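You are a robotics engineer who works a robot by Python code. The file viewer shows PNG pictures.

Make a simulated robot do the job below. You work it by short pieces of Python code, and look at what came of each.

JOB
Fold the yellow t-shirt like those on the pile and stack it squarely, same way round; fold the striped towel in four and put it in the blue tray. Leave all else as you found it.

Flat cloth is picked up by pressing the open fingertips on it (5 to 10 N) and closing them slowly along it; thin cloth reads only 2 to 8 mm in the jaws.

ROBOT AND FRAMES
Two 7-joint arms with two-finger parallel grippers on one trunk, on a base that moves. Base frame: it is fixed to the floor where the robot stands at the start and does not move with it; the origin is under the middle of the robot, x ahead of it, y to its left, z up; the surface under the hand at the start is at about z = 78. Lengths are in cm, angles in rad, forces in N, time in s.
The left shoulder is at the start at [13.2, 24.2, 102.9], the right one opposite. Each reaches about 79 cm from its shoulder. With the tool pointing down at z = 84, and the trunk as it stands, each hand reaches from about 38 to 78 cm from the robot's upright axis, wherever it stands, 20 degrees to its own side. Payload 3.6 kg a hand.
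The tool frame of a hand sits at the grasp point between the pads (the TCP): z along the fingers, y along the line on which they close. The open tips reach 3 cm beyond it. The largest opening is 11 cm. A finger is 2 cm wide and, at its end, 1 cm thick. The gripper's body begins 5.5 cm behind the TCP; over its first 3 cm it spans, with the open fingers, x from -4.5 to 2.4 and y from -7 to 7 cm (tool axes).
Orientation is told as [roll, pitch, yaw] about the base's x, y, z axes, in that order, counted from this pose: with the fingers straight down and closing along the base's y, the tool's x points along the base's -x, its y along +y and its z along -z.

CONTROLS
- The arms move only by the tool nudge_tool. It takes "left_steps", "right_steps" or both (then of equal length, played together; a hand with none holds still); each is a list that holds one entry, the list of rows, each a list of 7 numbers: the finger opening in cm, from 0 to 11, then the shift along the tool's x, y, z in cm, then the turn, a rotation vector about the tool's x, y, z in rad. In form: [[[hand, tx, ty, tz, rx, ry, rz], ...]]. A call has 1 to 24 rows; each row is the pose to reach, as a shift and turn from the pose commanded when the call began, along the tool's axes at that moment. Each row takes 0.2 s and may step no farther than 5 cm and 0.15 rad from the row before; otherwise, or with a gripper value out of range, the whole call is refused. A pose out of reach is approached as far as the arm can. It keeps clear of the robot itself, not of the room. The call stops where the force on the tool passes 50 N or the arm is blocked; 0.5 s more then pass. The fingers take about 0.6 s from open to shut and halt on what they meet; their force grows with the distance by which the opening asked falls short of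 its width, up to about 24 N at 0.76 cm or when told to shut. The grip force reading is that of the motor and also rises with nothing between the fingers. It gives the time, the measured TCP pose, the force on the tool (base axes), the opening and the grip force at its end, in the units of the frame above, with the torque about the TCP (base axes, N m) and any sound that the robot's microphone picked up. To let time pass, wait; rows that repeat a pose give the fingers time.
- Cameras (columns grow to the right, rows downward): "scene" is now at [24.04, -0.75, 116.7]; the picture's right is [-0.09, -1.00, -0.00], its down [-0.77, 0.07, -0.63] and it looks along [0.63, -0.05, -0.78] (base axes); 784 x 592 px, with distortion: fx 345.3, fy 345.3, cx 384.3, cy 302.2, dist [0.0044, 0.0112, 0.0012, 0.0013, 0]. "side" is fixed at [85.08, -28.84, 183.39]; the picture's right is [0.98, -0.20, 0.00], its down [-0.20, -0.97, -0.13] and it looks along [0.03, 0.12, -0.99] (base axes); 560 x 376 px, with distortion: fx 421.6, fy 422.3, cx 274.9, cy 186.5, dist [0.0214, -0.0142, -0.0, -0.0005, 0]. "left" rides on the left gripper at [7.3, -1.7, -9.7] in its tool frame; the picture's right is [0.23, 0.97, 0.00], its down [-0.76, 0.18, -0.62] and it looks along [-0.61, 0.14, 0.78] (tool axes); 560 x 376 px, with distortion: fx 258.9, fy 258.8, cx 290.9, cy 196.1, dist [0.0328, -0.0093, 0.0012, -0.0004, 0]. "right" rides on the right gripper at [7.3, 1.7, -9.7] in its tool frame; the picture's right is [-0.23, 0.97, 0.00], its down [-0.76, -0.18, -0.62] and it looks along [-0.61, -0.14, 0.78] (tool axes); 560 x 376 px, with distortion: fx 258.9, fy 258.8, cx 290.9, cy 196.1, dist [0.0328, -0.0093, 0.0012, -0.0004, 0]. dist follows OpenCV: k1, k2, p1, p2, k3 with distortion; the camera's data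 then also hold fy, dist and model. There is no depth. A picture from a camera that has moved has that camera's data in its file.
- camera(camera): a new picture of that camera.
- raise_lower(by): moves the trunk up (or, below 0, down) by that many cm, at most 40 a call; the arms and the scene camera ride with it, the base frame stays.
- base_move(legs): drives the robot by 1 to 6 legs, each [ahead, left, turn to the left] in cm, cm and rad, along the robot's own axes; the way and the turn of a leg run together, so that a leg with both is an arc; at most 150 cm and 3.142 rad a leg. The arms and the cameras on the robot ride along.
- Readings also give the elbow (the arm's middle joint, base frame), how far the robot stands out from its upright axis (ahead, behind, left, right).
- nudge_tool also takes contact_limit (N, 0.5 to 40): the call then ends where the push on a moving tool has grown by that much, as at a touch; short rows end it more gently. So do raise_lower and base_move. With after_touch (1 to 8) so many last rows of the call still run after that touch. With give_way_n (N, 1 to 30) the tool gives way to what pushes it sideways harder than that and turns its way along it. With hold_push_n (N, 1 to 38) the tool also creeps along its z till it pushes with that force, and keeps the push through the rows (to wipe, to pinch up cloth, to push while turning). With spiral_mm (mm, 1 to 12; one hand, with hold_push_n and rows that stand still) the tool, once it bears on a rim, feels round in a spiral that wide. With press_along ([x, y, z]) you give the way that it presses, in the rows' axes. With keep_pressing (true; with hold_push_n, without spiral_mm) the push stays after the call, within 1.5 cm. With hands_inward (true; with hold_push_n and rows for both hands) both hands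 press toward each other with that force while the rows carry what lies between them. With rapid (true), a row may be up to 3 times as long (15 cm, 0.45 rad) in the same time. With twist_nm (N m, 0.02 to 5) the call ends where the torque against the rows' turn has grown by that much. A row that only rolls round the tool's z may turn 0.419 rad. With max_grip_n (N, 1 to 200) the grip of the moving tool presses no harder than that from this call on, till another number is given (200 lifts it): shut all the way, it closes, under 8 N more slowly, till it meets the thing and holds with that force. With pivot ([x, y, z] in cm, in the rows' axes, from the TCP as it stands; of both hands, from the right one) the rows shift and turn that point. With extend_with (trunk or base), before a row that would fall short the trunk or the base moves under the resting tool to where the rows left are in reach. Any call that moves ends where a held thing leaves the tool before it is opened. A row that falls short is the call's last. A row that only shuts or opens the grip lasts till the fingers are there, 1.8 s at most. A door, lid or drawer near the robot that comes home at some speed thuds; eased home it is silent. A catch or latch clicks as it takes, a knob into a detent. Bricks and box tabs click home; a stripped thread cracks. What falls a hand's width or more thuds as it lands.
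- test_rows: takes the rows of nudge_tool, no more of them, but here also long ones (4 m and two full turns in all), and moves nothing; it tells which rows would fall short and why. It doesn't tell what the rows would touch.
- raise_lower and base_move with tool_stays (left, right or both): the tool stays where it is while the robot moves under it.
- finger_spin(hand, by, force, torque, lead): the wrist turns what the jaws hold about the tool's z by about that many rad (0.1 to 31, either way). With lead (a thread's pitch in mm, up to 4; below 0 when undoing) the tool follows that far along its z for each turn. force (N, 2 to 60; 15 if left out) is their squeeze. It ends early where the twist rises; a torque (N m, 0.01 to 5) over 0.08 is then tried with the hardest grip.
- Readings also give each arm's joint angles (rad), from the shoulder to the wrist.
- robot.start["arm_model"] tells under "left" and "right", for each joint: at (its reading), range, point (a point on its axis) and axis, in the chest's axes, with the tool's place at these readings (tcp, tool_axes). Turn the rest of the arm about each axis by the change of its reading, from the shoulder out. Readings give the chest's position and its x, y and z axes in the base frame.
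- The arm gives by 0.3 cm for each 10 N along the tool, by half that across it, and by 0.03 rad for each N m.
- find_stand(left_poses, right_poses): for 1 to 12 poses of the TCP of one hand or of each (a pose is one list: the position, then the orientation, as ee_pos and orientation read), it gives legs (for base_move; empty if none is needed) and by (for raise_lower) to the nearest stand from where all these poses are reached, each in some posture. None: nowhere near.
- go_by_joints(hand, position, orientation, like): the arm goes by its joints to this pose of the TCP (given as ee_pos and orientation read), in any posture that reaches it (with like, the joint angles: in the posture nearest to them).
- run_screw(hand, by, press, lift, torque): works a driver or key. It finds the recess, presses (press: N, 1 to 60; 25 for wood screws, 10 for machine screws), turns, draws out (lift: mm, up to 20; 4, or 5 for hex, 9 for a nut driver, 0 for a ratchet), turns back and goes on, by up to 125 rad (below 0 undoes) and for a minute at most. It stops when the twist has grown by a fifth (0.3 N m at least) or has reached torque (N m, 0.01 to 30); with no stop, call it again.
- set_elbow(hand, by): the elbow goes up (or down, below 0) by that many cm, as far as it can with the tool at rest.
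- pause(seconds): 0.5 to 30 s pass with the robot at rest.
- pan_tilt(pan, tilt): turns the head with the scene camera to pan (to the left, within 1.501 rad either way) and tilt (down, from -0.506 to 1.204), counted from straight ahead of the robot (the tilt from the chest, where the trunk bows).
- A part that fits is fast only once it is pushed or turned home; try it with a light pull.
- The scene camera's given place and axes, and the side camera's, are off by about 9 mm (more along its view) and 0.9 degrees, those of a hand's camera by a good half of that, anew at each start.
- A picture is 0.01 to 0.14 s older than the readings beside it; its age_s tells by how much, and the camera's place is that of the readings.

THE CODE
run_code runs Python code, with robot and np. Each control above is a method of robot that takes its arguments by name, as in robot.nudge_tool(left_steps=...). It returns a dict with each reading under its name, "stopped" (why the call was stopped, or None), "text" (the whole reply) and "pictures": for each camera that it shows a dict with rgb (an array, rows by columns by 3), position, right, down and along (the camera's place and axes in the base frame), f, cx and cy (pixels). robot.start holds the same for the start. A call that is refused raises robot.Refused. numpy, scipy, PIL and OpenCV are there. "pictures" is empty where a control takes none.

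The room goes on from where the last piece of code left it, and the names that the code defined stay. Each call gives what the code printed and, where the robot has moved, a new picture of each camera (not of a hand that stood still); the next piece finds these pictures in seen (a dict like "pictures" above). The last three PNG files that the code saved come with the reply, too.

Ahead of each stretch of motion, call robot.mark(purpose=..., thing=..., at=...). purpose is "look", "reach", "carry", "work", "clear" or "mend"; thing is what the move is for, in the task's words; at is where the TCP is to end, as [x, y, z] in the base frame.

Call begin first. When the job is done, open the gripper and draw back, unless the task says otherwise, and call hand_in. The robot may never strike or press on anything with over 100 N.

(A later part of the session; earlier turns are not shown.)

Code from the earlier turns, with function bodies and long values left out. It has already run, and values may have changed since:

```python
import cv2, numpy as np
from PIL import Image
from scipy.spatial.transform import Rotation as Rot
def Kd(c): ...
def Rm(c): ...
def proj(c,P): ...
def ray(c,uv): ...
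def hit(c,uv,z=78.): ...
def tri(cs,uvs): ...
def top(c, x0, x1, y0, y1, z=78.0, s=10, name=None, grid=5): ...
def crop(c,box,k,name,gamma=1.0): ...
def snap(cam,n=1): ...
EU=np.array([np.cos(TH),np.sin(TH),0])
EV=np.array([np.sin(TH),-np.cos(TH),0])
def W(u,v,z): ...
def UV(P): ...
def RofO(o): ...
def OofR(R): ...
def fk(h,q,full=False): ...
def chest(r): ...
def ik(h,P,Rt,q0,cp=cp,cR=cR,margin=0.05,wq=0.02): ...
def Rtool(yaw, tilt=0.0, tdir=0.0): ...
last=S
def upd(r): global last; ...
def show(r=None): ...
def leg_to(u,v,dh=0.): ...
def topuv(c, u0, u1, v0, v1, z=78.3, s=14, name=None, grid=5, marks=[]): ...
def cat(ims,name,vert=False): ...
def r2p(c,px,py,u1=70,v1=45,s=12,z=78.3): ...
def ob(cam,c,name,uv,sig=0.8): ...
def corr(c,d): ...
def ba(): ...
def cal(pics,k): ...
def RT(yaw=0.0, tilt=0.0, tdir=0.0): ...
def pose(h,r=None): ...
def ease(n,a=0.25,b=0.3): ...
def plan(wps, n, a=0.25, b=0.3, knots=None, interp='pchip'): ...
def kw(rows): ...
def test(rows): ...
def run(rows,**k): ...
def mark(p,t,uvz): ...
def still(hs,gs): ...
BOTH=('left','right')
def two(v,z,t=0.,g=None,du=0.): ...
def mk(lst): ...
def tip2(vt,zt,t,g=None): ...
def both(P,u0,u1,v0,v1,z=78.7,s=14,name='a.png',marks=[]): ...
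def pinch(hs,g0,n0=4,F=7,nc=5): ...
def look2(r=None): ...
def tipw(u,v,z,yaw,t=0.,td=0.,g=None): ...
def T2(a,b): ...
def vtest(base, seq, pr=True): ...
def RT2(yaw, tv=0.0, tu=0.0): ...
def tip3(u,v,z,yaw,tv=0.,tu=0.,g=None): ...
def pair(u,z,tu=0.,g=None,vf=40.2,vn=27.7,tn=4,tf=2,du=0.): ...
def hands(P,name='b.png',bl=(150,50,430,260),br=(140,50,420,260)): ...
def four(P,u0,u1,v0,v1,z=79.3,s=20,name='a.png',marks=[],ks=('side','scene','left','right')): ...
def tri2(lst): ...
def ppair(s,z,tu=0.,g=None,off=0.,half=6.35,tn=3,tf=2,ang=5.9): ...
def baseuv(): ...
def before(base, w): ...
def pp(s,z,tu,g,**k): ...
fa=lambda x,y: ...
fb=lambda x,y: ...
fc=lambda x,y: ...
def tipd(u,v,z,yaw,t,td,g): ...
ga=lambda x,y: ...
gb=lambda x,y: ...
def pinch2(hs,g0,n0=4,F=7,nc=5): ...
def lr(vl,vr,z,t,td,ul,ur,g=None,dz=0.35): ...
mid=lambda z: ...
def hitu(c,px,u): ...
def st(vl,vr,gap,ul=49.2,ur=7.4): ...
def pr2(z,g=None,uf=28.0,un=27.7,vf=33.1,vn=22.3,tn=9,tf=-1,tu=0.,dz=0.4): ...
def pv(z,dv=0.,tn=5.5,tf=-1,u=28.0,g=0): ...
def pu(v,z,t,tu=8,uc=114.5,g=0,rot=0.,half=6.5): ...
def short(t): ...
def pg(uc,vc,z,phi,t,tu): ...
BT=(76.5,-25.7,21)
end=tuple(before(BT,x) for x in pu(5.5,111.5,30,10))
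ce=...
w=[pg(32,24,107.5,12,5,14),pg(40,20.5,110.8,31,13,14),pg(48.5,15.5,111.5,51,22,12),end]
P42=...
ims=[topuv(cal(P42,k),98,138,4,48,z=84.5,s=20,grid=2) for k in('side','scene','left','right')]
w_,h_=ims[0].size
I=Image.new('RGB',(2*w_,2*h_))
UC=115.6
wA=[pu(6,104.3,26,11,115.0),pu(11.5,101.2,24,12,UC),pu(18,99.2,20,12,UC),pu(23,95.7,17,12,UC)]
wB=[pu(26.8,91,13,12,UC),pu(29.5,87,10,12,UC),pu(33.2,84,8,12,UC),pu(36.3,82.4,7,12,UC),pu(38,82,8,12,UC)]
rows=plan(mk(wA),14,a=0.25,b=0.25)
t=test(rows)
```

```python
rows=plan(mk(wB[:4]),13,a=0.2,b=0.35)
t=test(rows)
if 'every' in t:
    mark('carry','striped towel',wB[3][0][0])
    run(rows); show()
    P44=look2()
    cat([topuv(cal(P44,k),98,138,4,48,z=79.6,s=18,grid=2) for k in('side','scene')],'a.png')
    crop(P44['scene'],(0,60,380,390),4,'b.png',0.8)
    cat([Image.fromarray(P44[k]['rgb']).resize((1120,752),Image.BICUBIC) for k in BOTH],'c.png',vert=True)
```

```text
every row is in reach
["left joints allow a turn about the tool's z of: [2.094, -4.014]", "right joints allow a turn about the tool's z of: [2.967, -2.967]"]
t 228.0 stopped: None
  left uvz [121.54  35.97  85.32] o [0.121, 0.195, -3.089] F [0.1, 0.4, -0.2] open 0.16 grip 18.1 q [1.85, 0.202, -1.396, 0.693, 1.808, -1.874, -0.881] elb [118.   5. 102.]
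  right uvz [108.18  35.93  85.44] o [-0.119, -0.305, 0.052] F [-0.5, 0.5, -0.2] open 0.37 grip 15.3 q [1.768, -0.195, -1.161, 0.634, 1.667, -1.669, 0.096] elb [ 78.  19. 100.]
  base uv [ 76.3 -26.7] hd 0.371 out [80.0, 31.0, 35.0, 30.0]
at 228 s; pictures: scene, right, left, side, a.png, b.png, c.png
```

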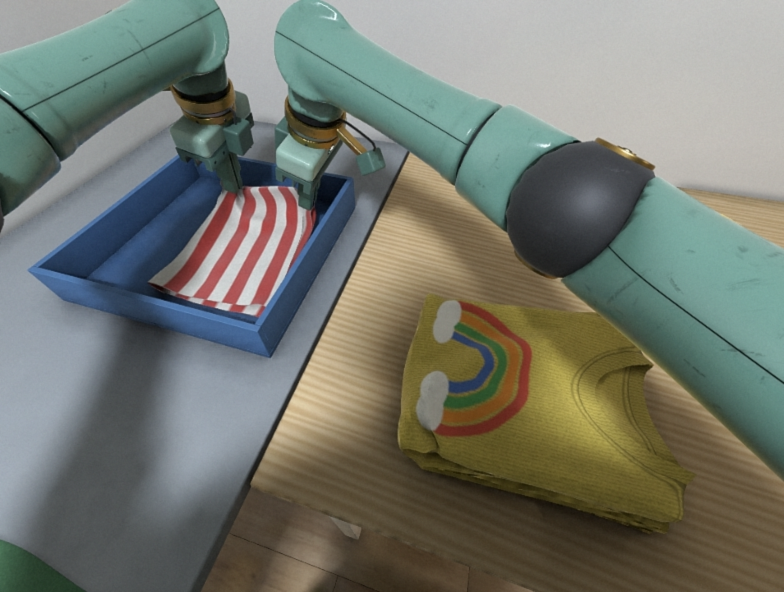

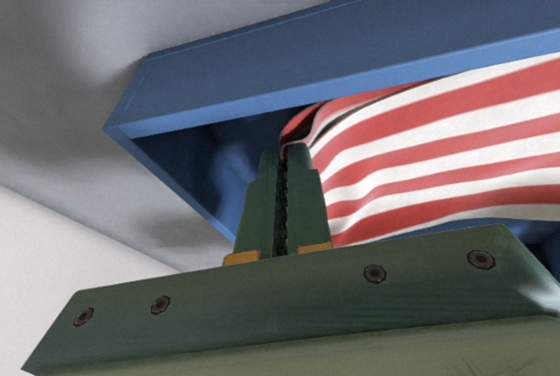

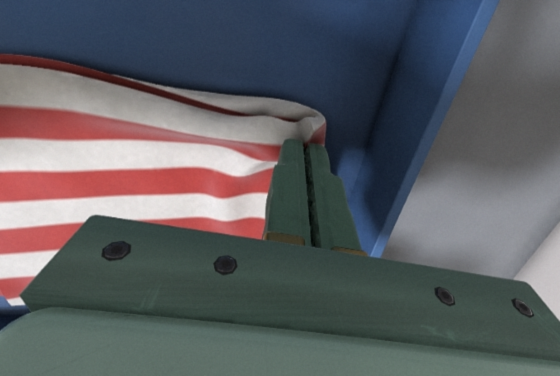

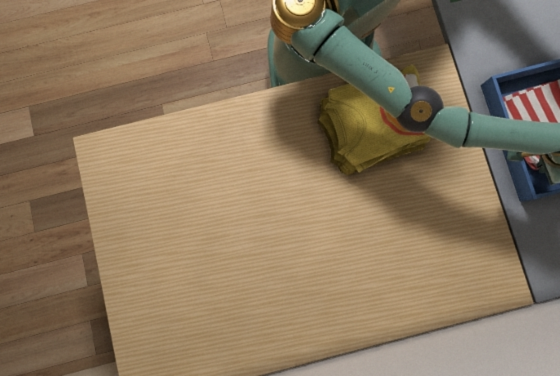

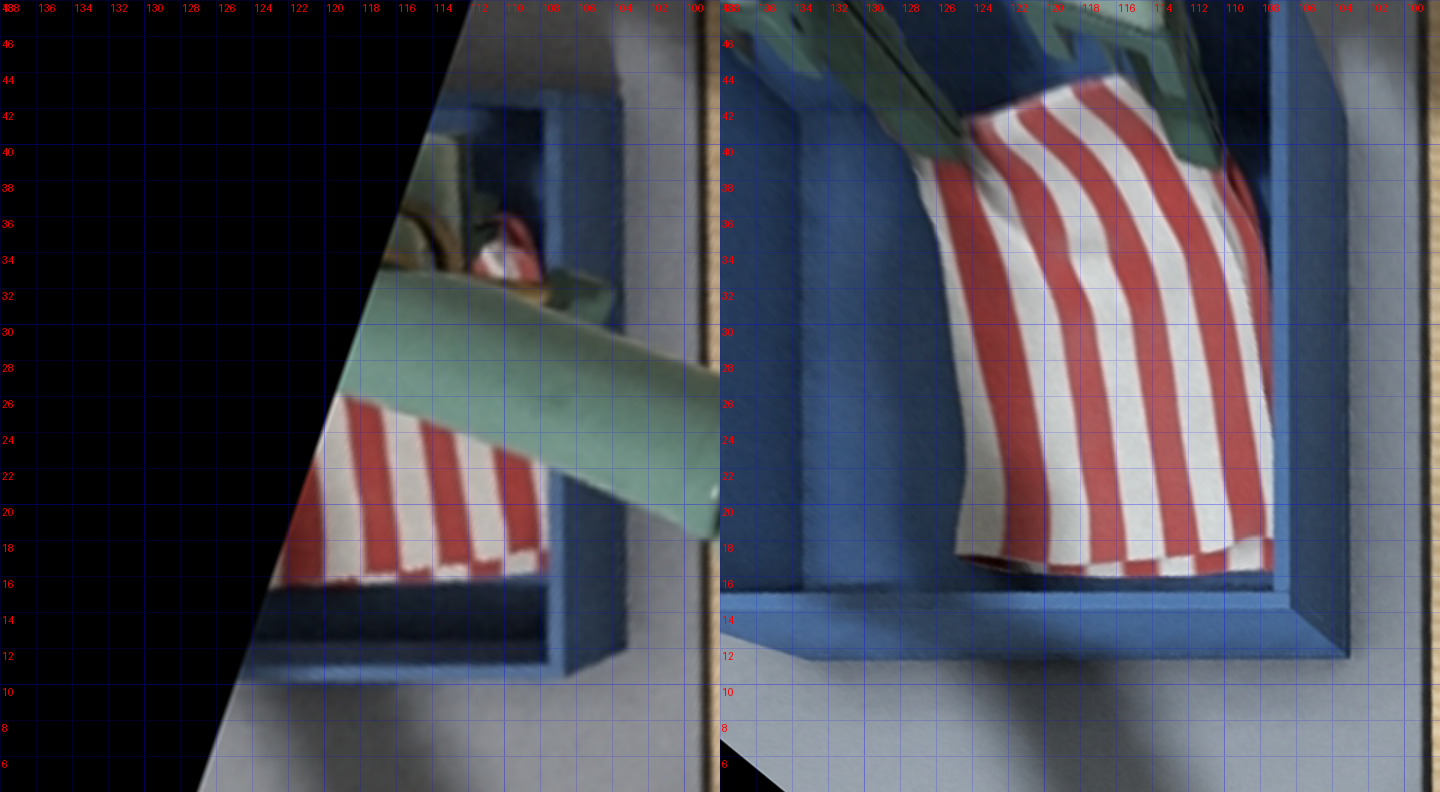

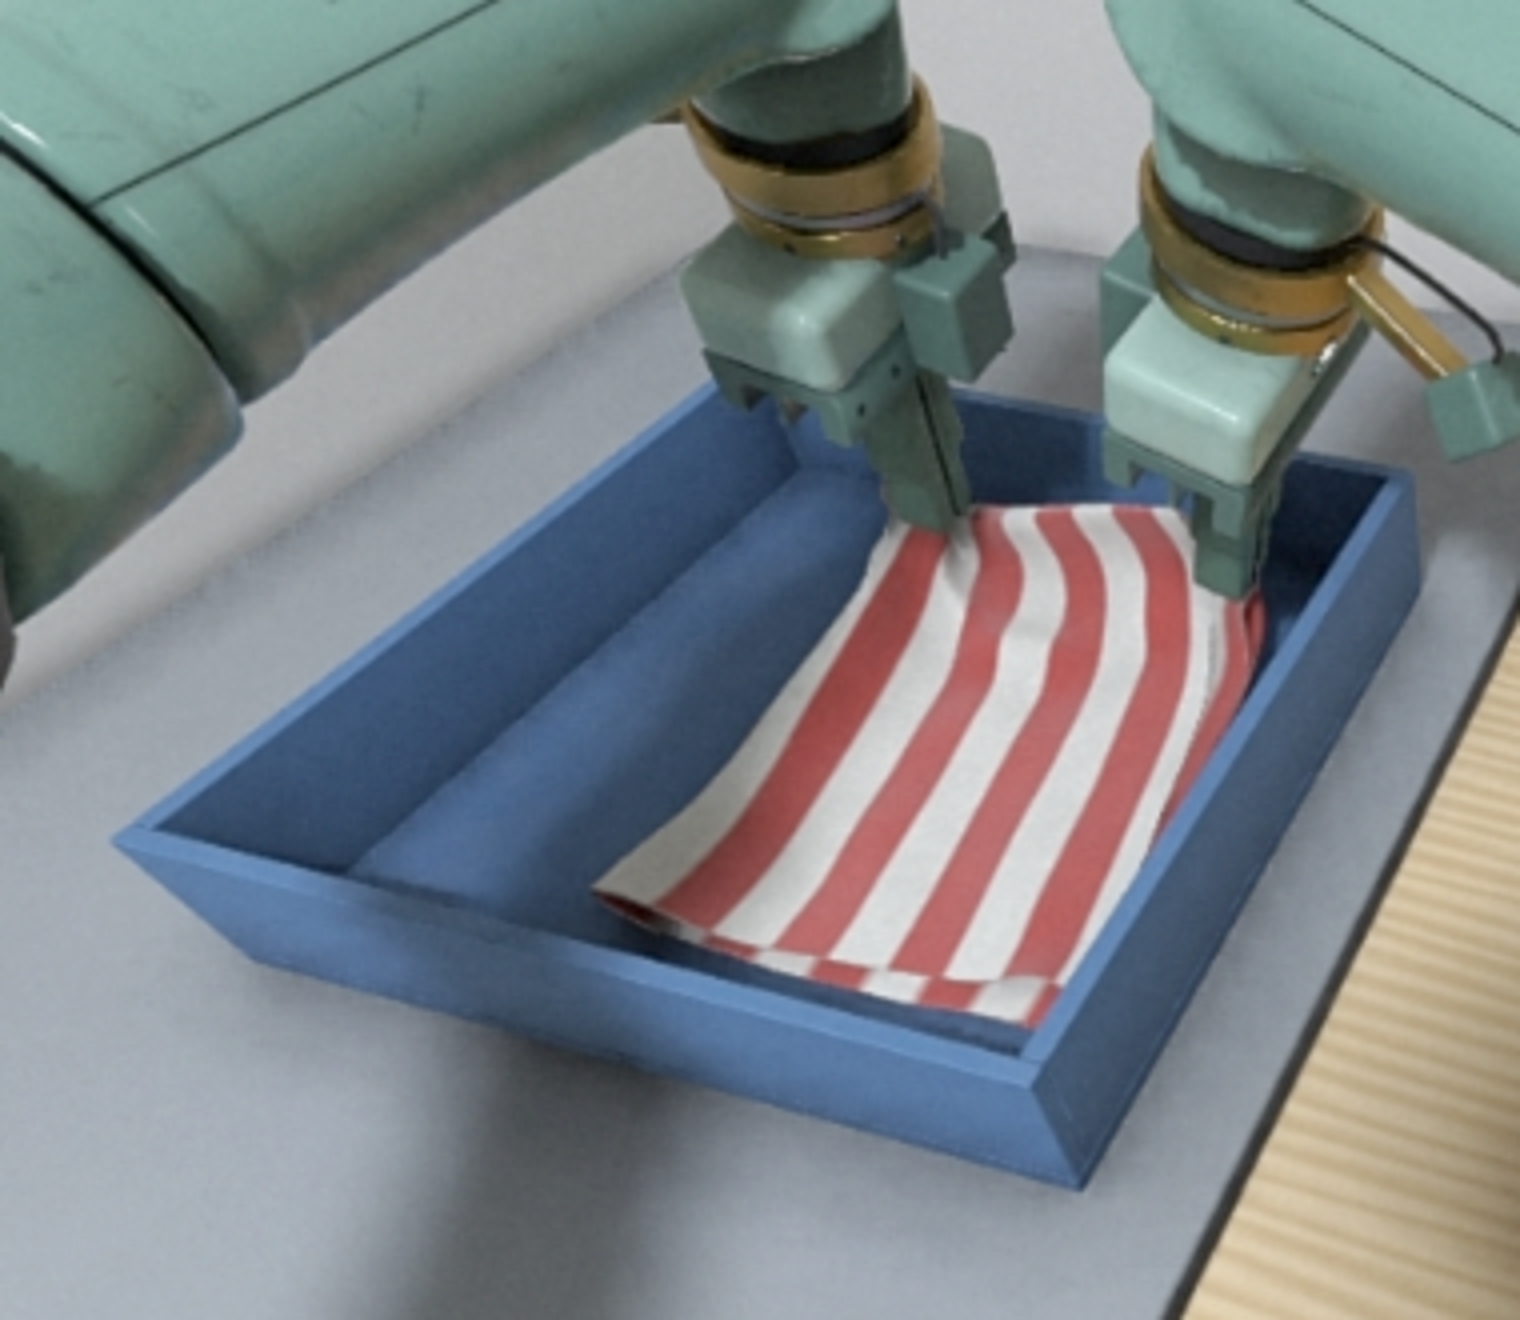

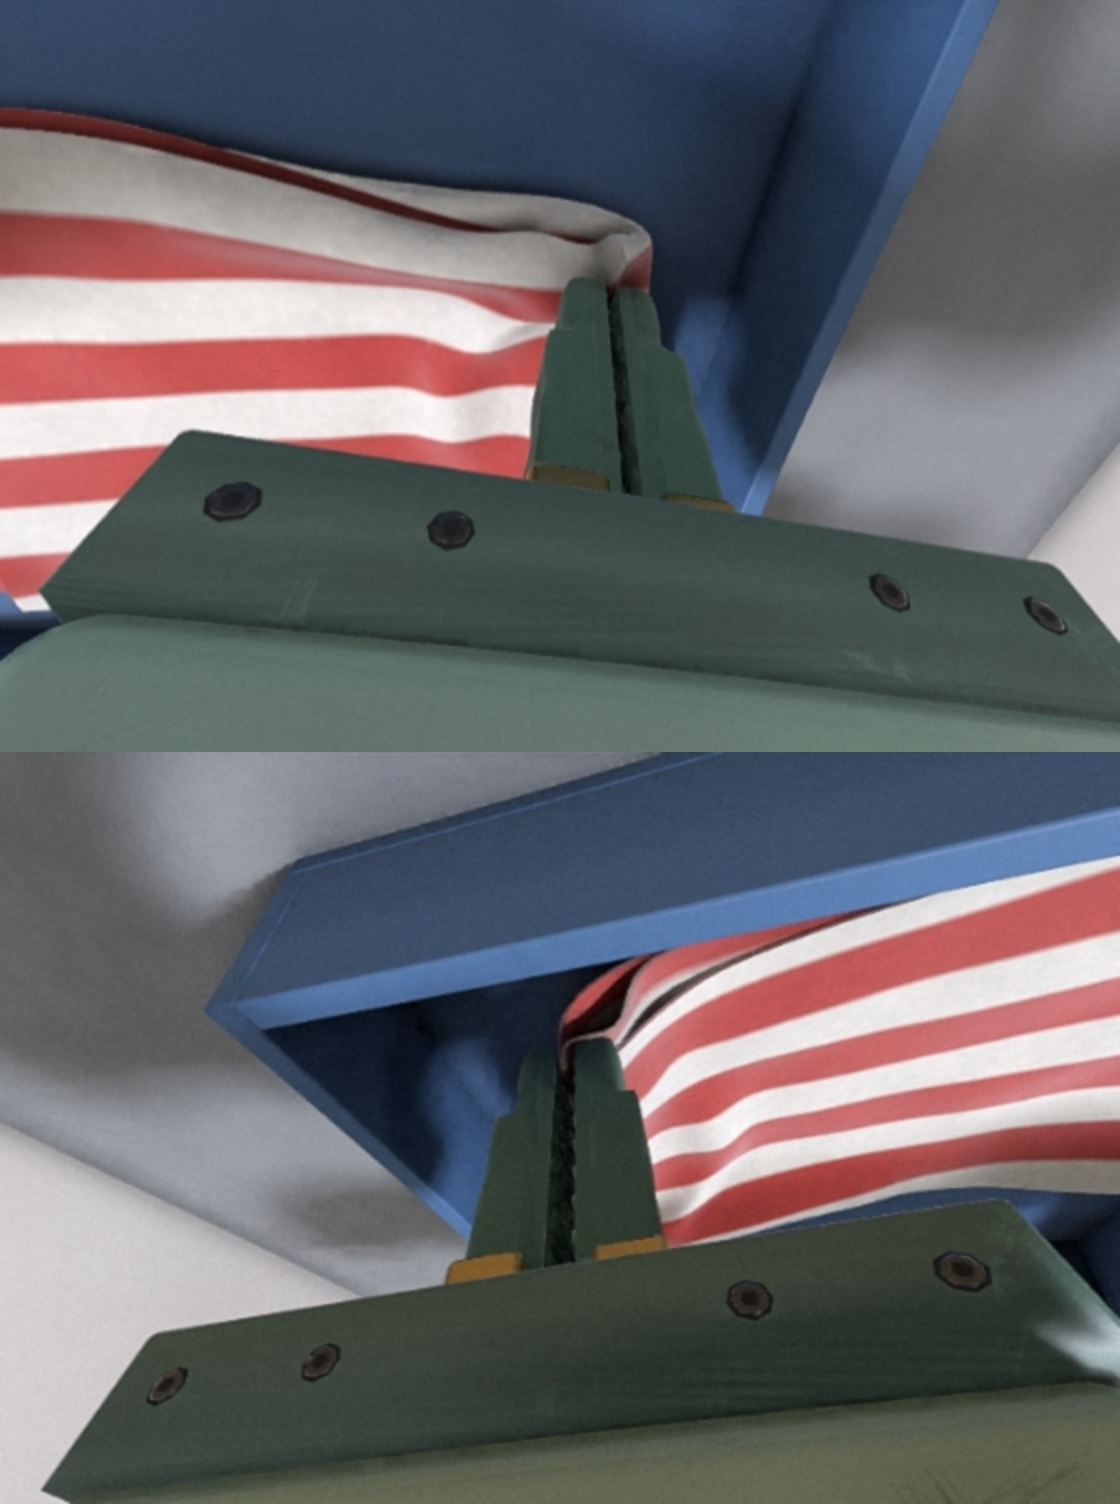

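```python
w=[pu(36.7,82.2,7,12,UC,g=1.0),pu(37.6,82.2,7.5,12,UC,g=2.8),pu(37.8,82.6,8,12,UC,g=3.0)]
rows=plan(mk(w),5,a=0.1,b=0.2,knots=[0,0.3,0.75,1])
t=test(rows)
if 'every' in t:
    mark('clear','striped towel',w[-1][0][0])
    run(rows); show()
    P45=look2()
    crop(P45['scene'],(120,120,370,340),6,'b.png',0.8)
    cat([Image.fromarray(P45[k]['rgb']).resize((1120,752),Image.BICUBIC) for k in BOTH],'c.png',vert=True)
```

```text
every row is in reach
["left joints allow a turn about the tool's z of: [1.92, -4.014]", "right joints allow a turn about the tool's z of: [2.967, -2.967]"]
t 229.4 stopped: None
  left uvz [121.61  37.38  85.57] o [0.138, 0.19, -3.079] F [0.1, 0.3, -0.3] open 2.88 grip 0.1 q [1.864, 0.112, -1.381, 0.506, 1.773, -1.817, -0.99] elb [116.   6. 103.]
  right uvz [108.29  37.39  85.8 ] o [-0.136, -0.311, 0.058] F [-0.1, 0.4, 0.1] open 2.85 grip 0.1 q [1.799, -0.248, -1.145, 0.485, 1.649, -1.623, -0.014] elb [ 79.  18. 101.]
  base uv [ 76.3 -26.7] hd 0.371 out [81.0, 31.0, 32.0, 31.0]
at 229 s; pictures: scene, right, left, side, b.png, c.png
```

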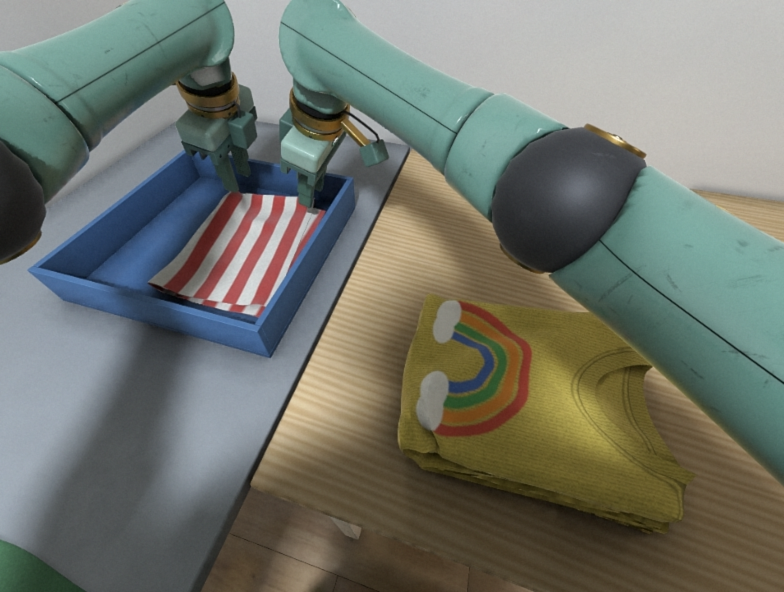

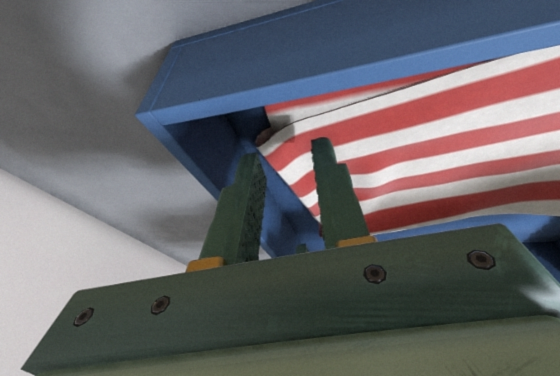

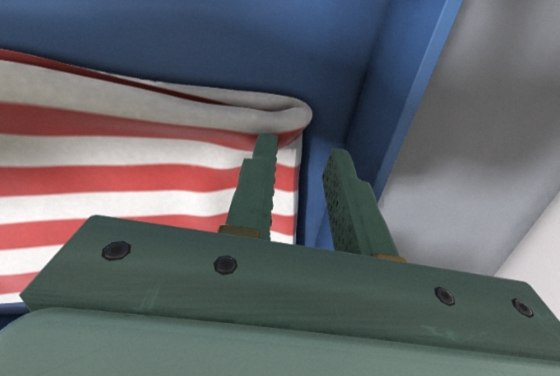

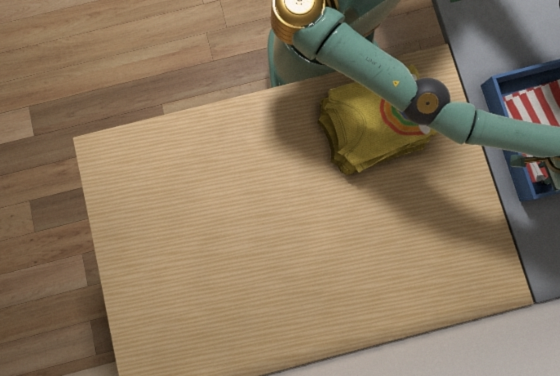

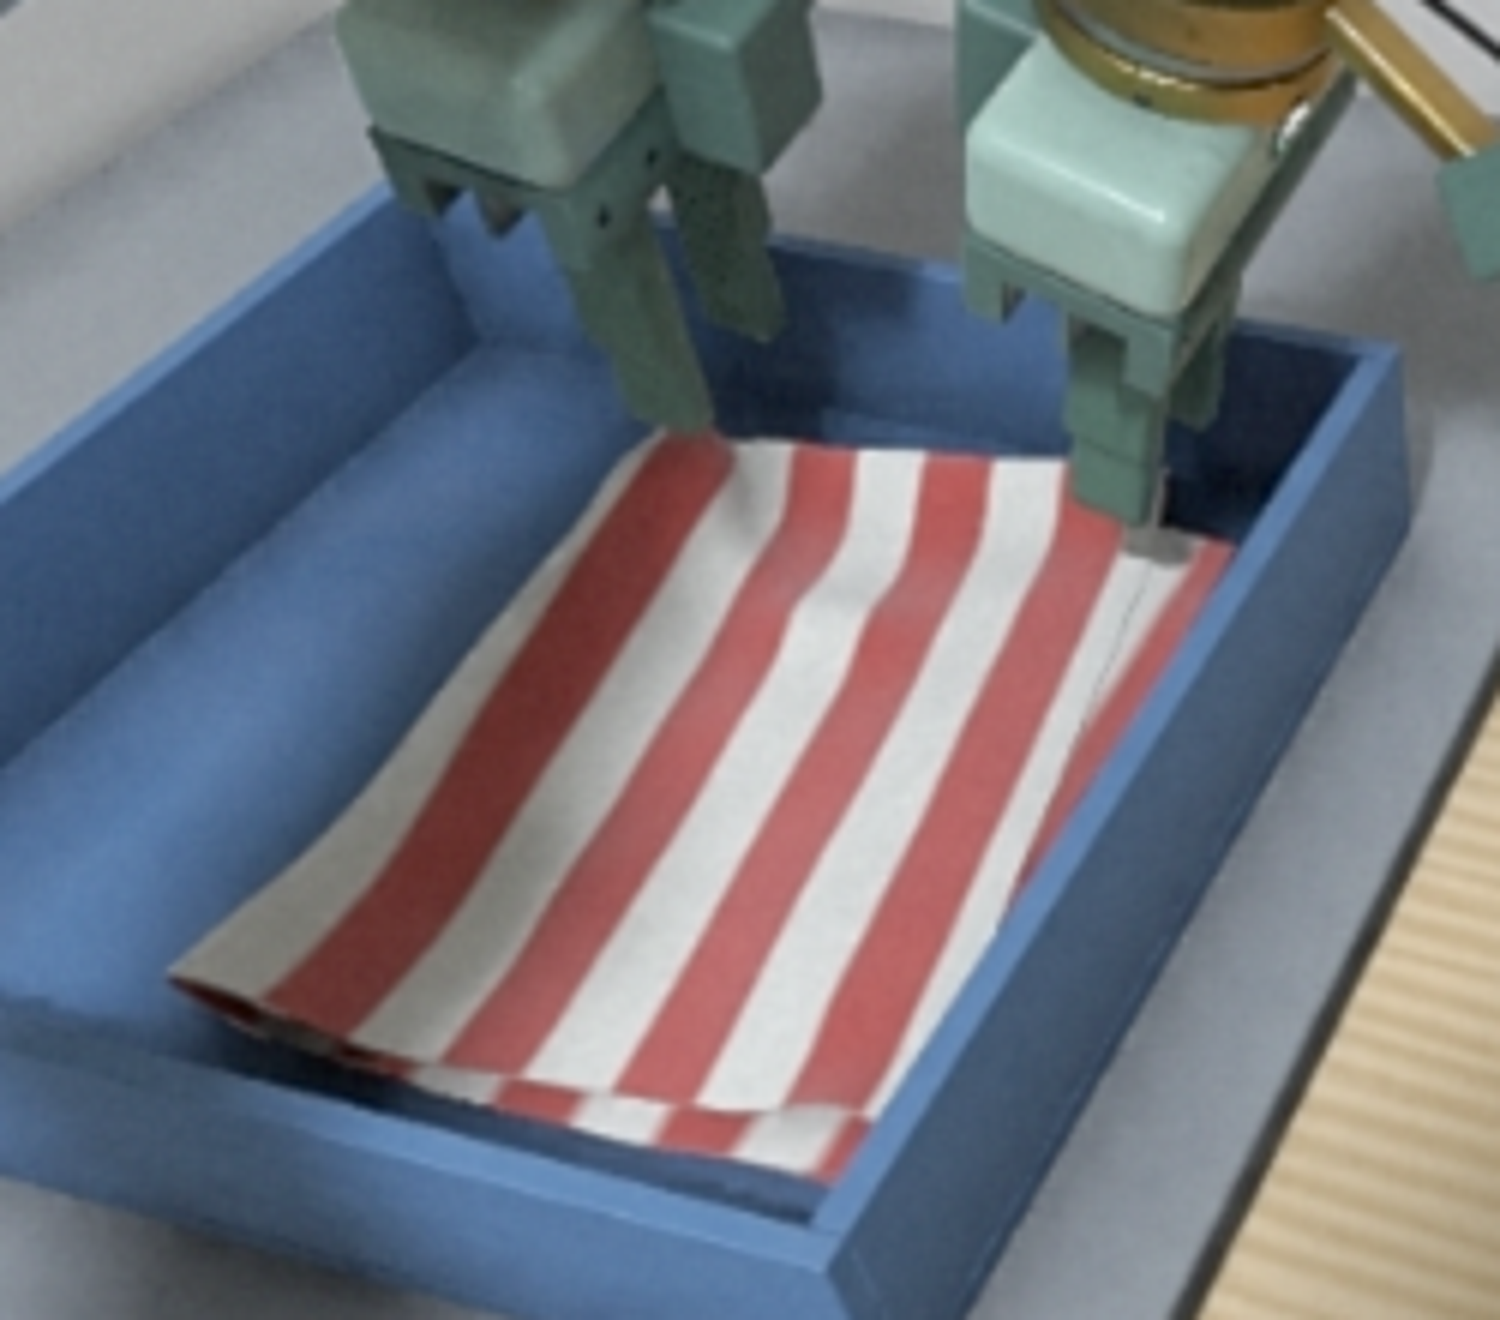

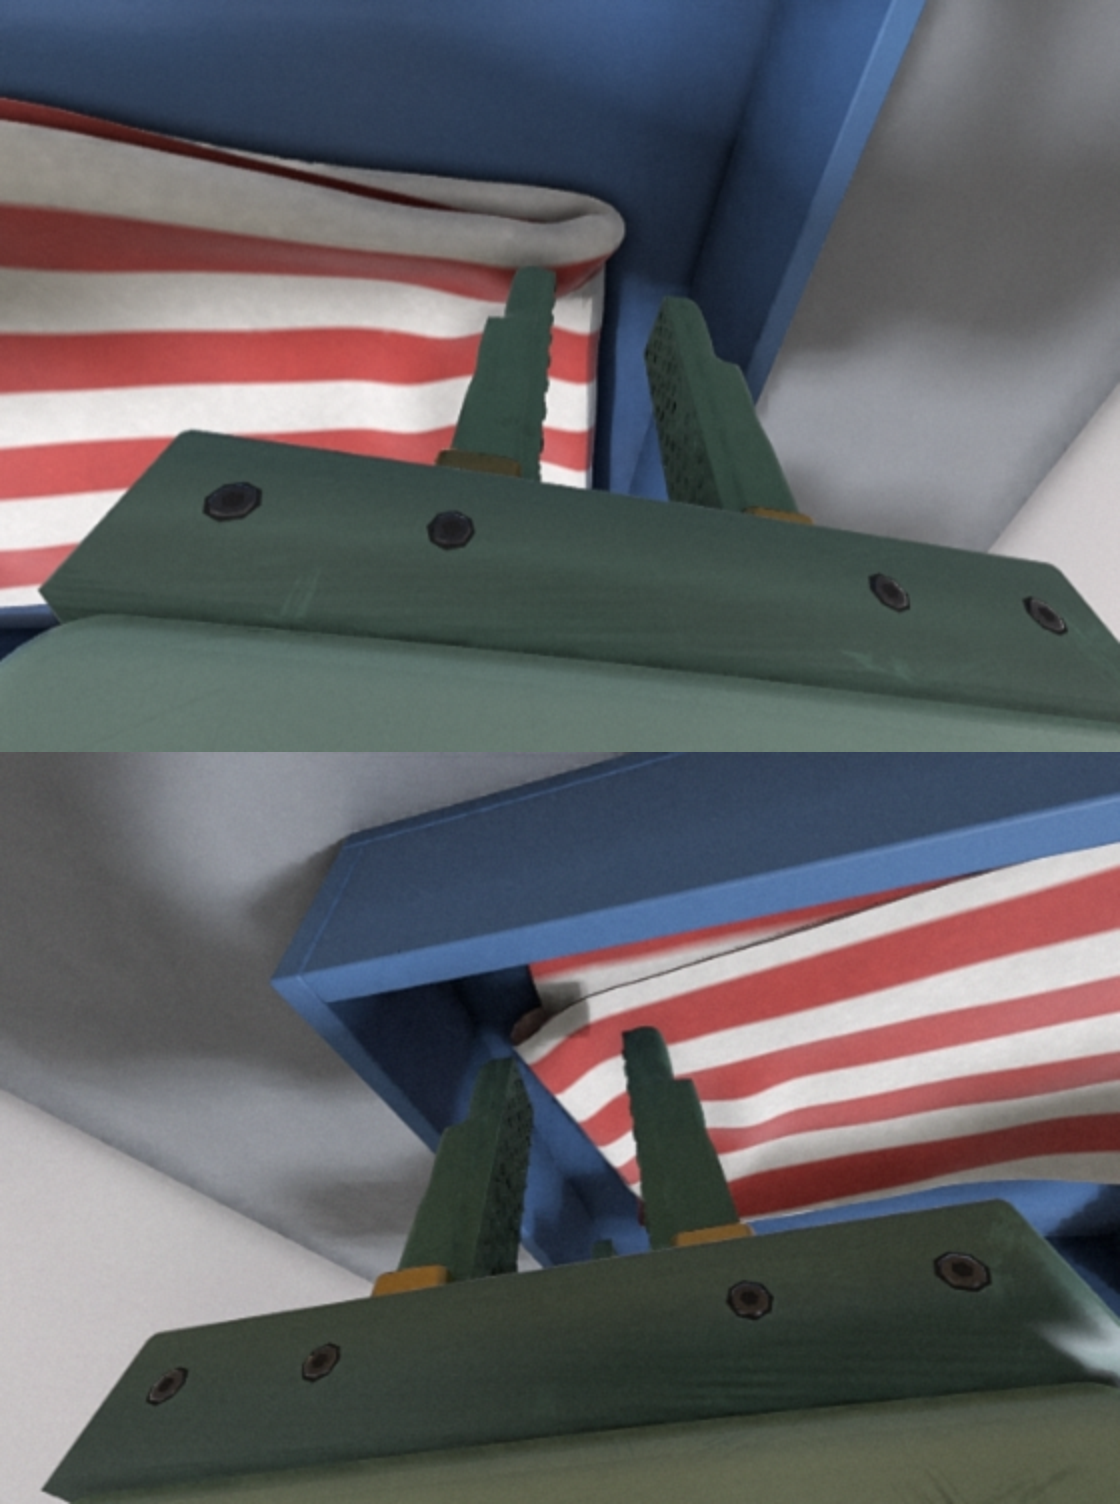

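```python
S,L_,R_,D_=[cal(P45,k) for k in('scene','left','right','side')]
for a,b in[((252.5,194.2),(299,168.5)),((262.8,195),(296,191)),((273.7,195.3),(293.5,216)),((285,196.3),(293,235))]:
    print(tri2([(S,a),(L_,b)]))
print('inner fold corner',tri2([(S,(325,210.3)),(R_,(264,107))]))
print('F1 end corner',tri2([(S,(148,282)),(D_,(560,77))]))
cat([Image.fromarray(P45['side']['rgb']).crop((475,55,560,210)).resize((595,1085),Image.BICUBIC),Image.fromarray(P45['right']['rgb']).crop((230,70,380,225)).resize((1050,1085),Image.BICUBIC)],'c.png')
```

```text
(array([120.73,  38.73,  80.4 ]), array([0.06, 0.06]))
(array([118.95,  38.96,  80.4 ]), array([0.02, 0.02]))
(array([116.95,  39.18,  80.59]), array([0.03, 0.03]))
(array([115.09,  39.6 ,  80.47]), array([0.07, 0.07]))
inner fold corner (array([107.76,  39.34,  79.54]), array([0.06, 0.06]))
F1 end corner (array([121.43,  15.49,  82.41]), array([0.17, 0.17]))
at 229 s; pictures: c.png
```

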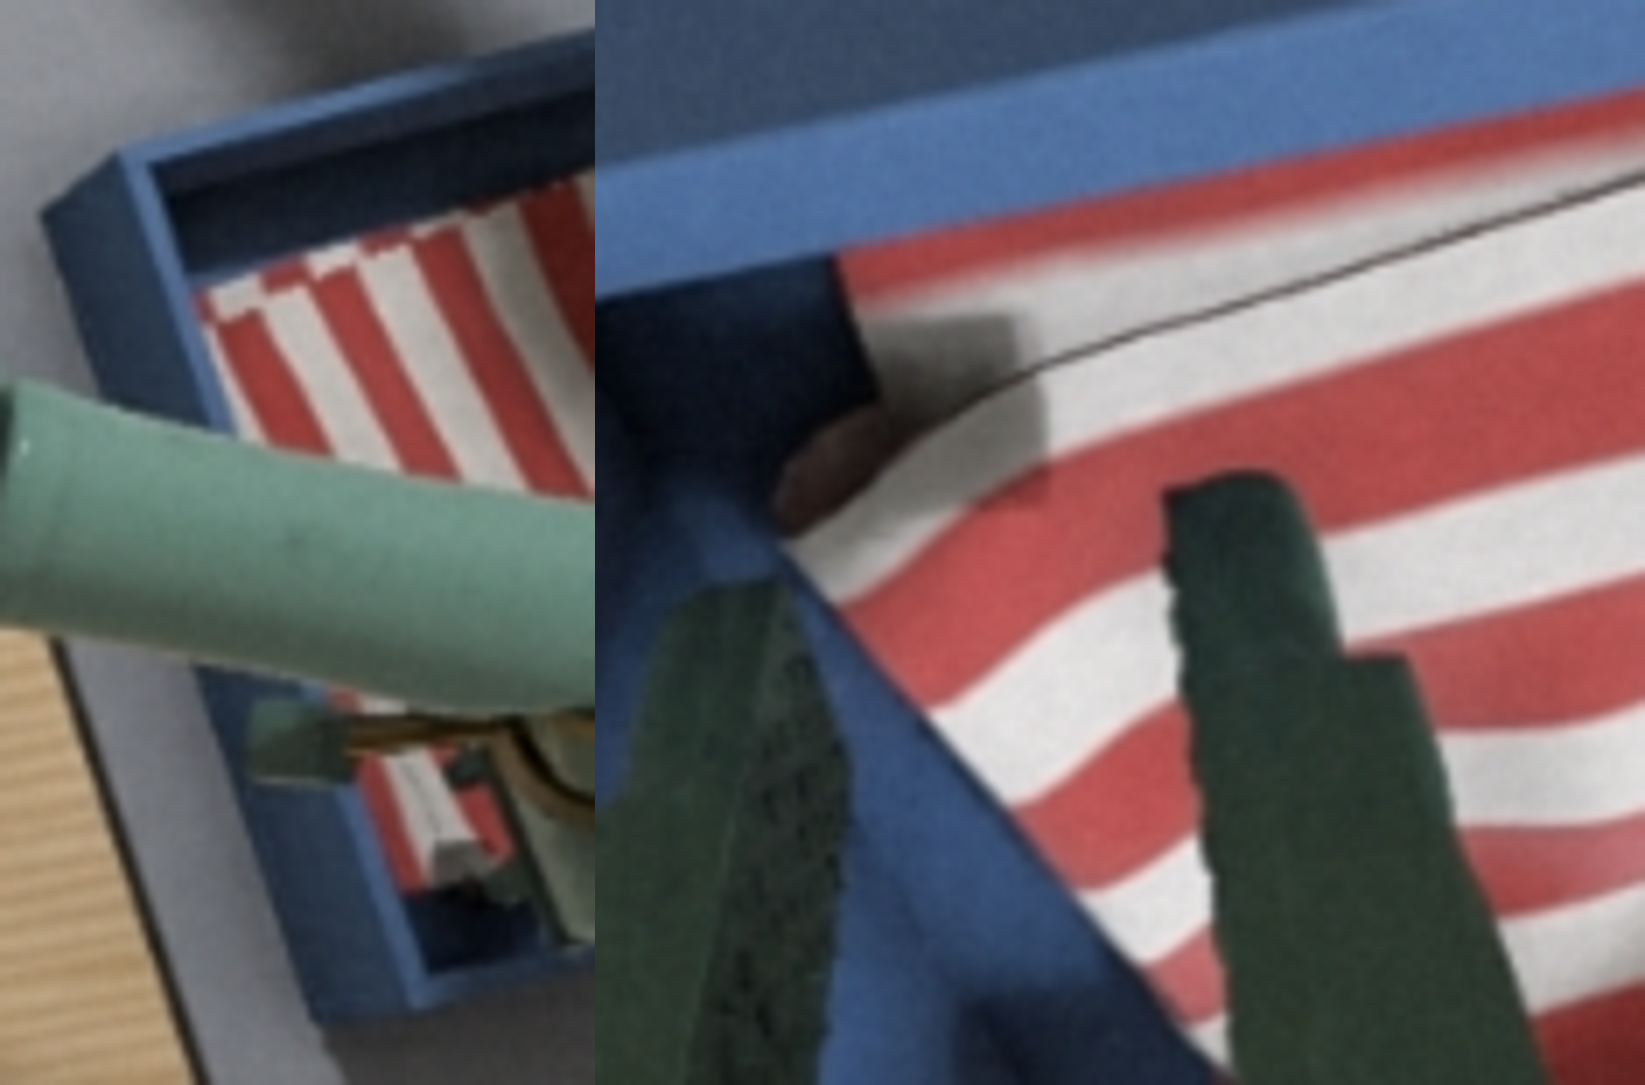

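```python
w=[pu(36.5,87,9,11,UC,g=3.4),(tip3(122.5,29,92,-90,12,6,4),tip3(107,29,92,90,12,14,4)),(tip3(123,19,95,-90,16,0,4.5),tip3(104,20,96,90,16,12,4.5))]
rows=plan(mk(w),9,a=0.25,b=0.3)
t=test(rows)
if 'every' in t:
    mark('clear','striped towel',w[-1][0][0])
    run(rows); show()
    P46=look2()
    four(P46,100,136,8,46,z=79.6,s=22)
    cat([Image.fromarray(P46[k]['rgb']).resize((1120,752),Image.BICUBIC) for k in BOTH],'c.png',vert=True)
```

```text
every row is in reach
["left joints allow a turn about the tool's z of: [2.967, -4.014]", "right joints allow a turn about the tool's z of: [2.793, -4.363]"]
t 231.7 stopped: None
  left uvz [123.06  18.15  97.84] o [0.281, 0.007, -3.093] F [0.2, -0.1, 0.0] open 4.46 grip 0.0 q [2.018, 0.939, -1.309, 1.759, 2.269, -2.044, -0.435] elb [133. -12. 106.]
  right uvz [103.37  19.17  98.84] o [-0.281, -0.206, 0.058] F [0.1, 0.5, 0.0] open 4.44 grip 0.0 q [2.08, -0.016, -1.328, 1.527, 2.149, -2.136, 1.084] elb [ 73.  22. 109.]
  base uv [ 76.3 -26.7] hd 0.371 out [63.0, 31.0, 55.0, 30.0]
at 232 s; pictures: scene, right, left, side, a.png, c.png
```

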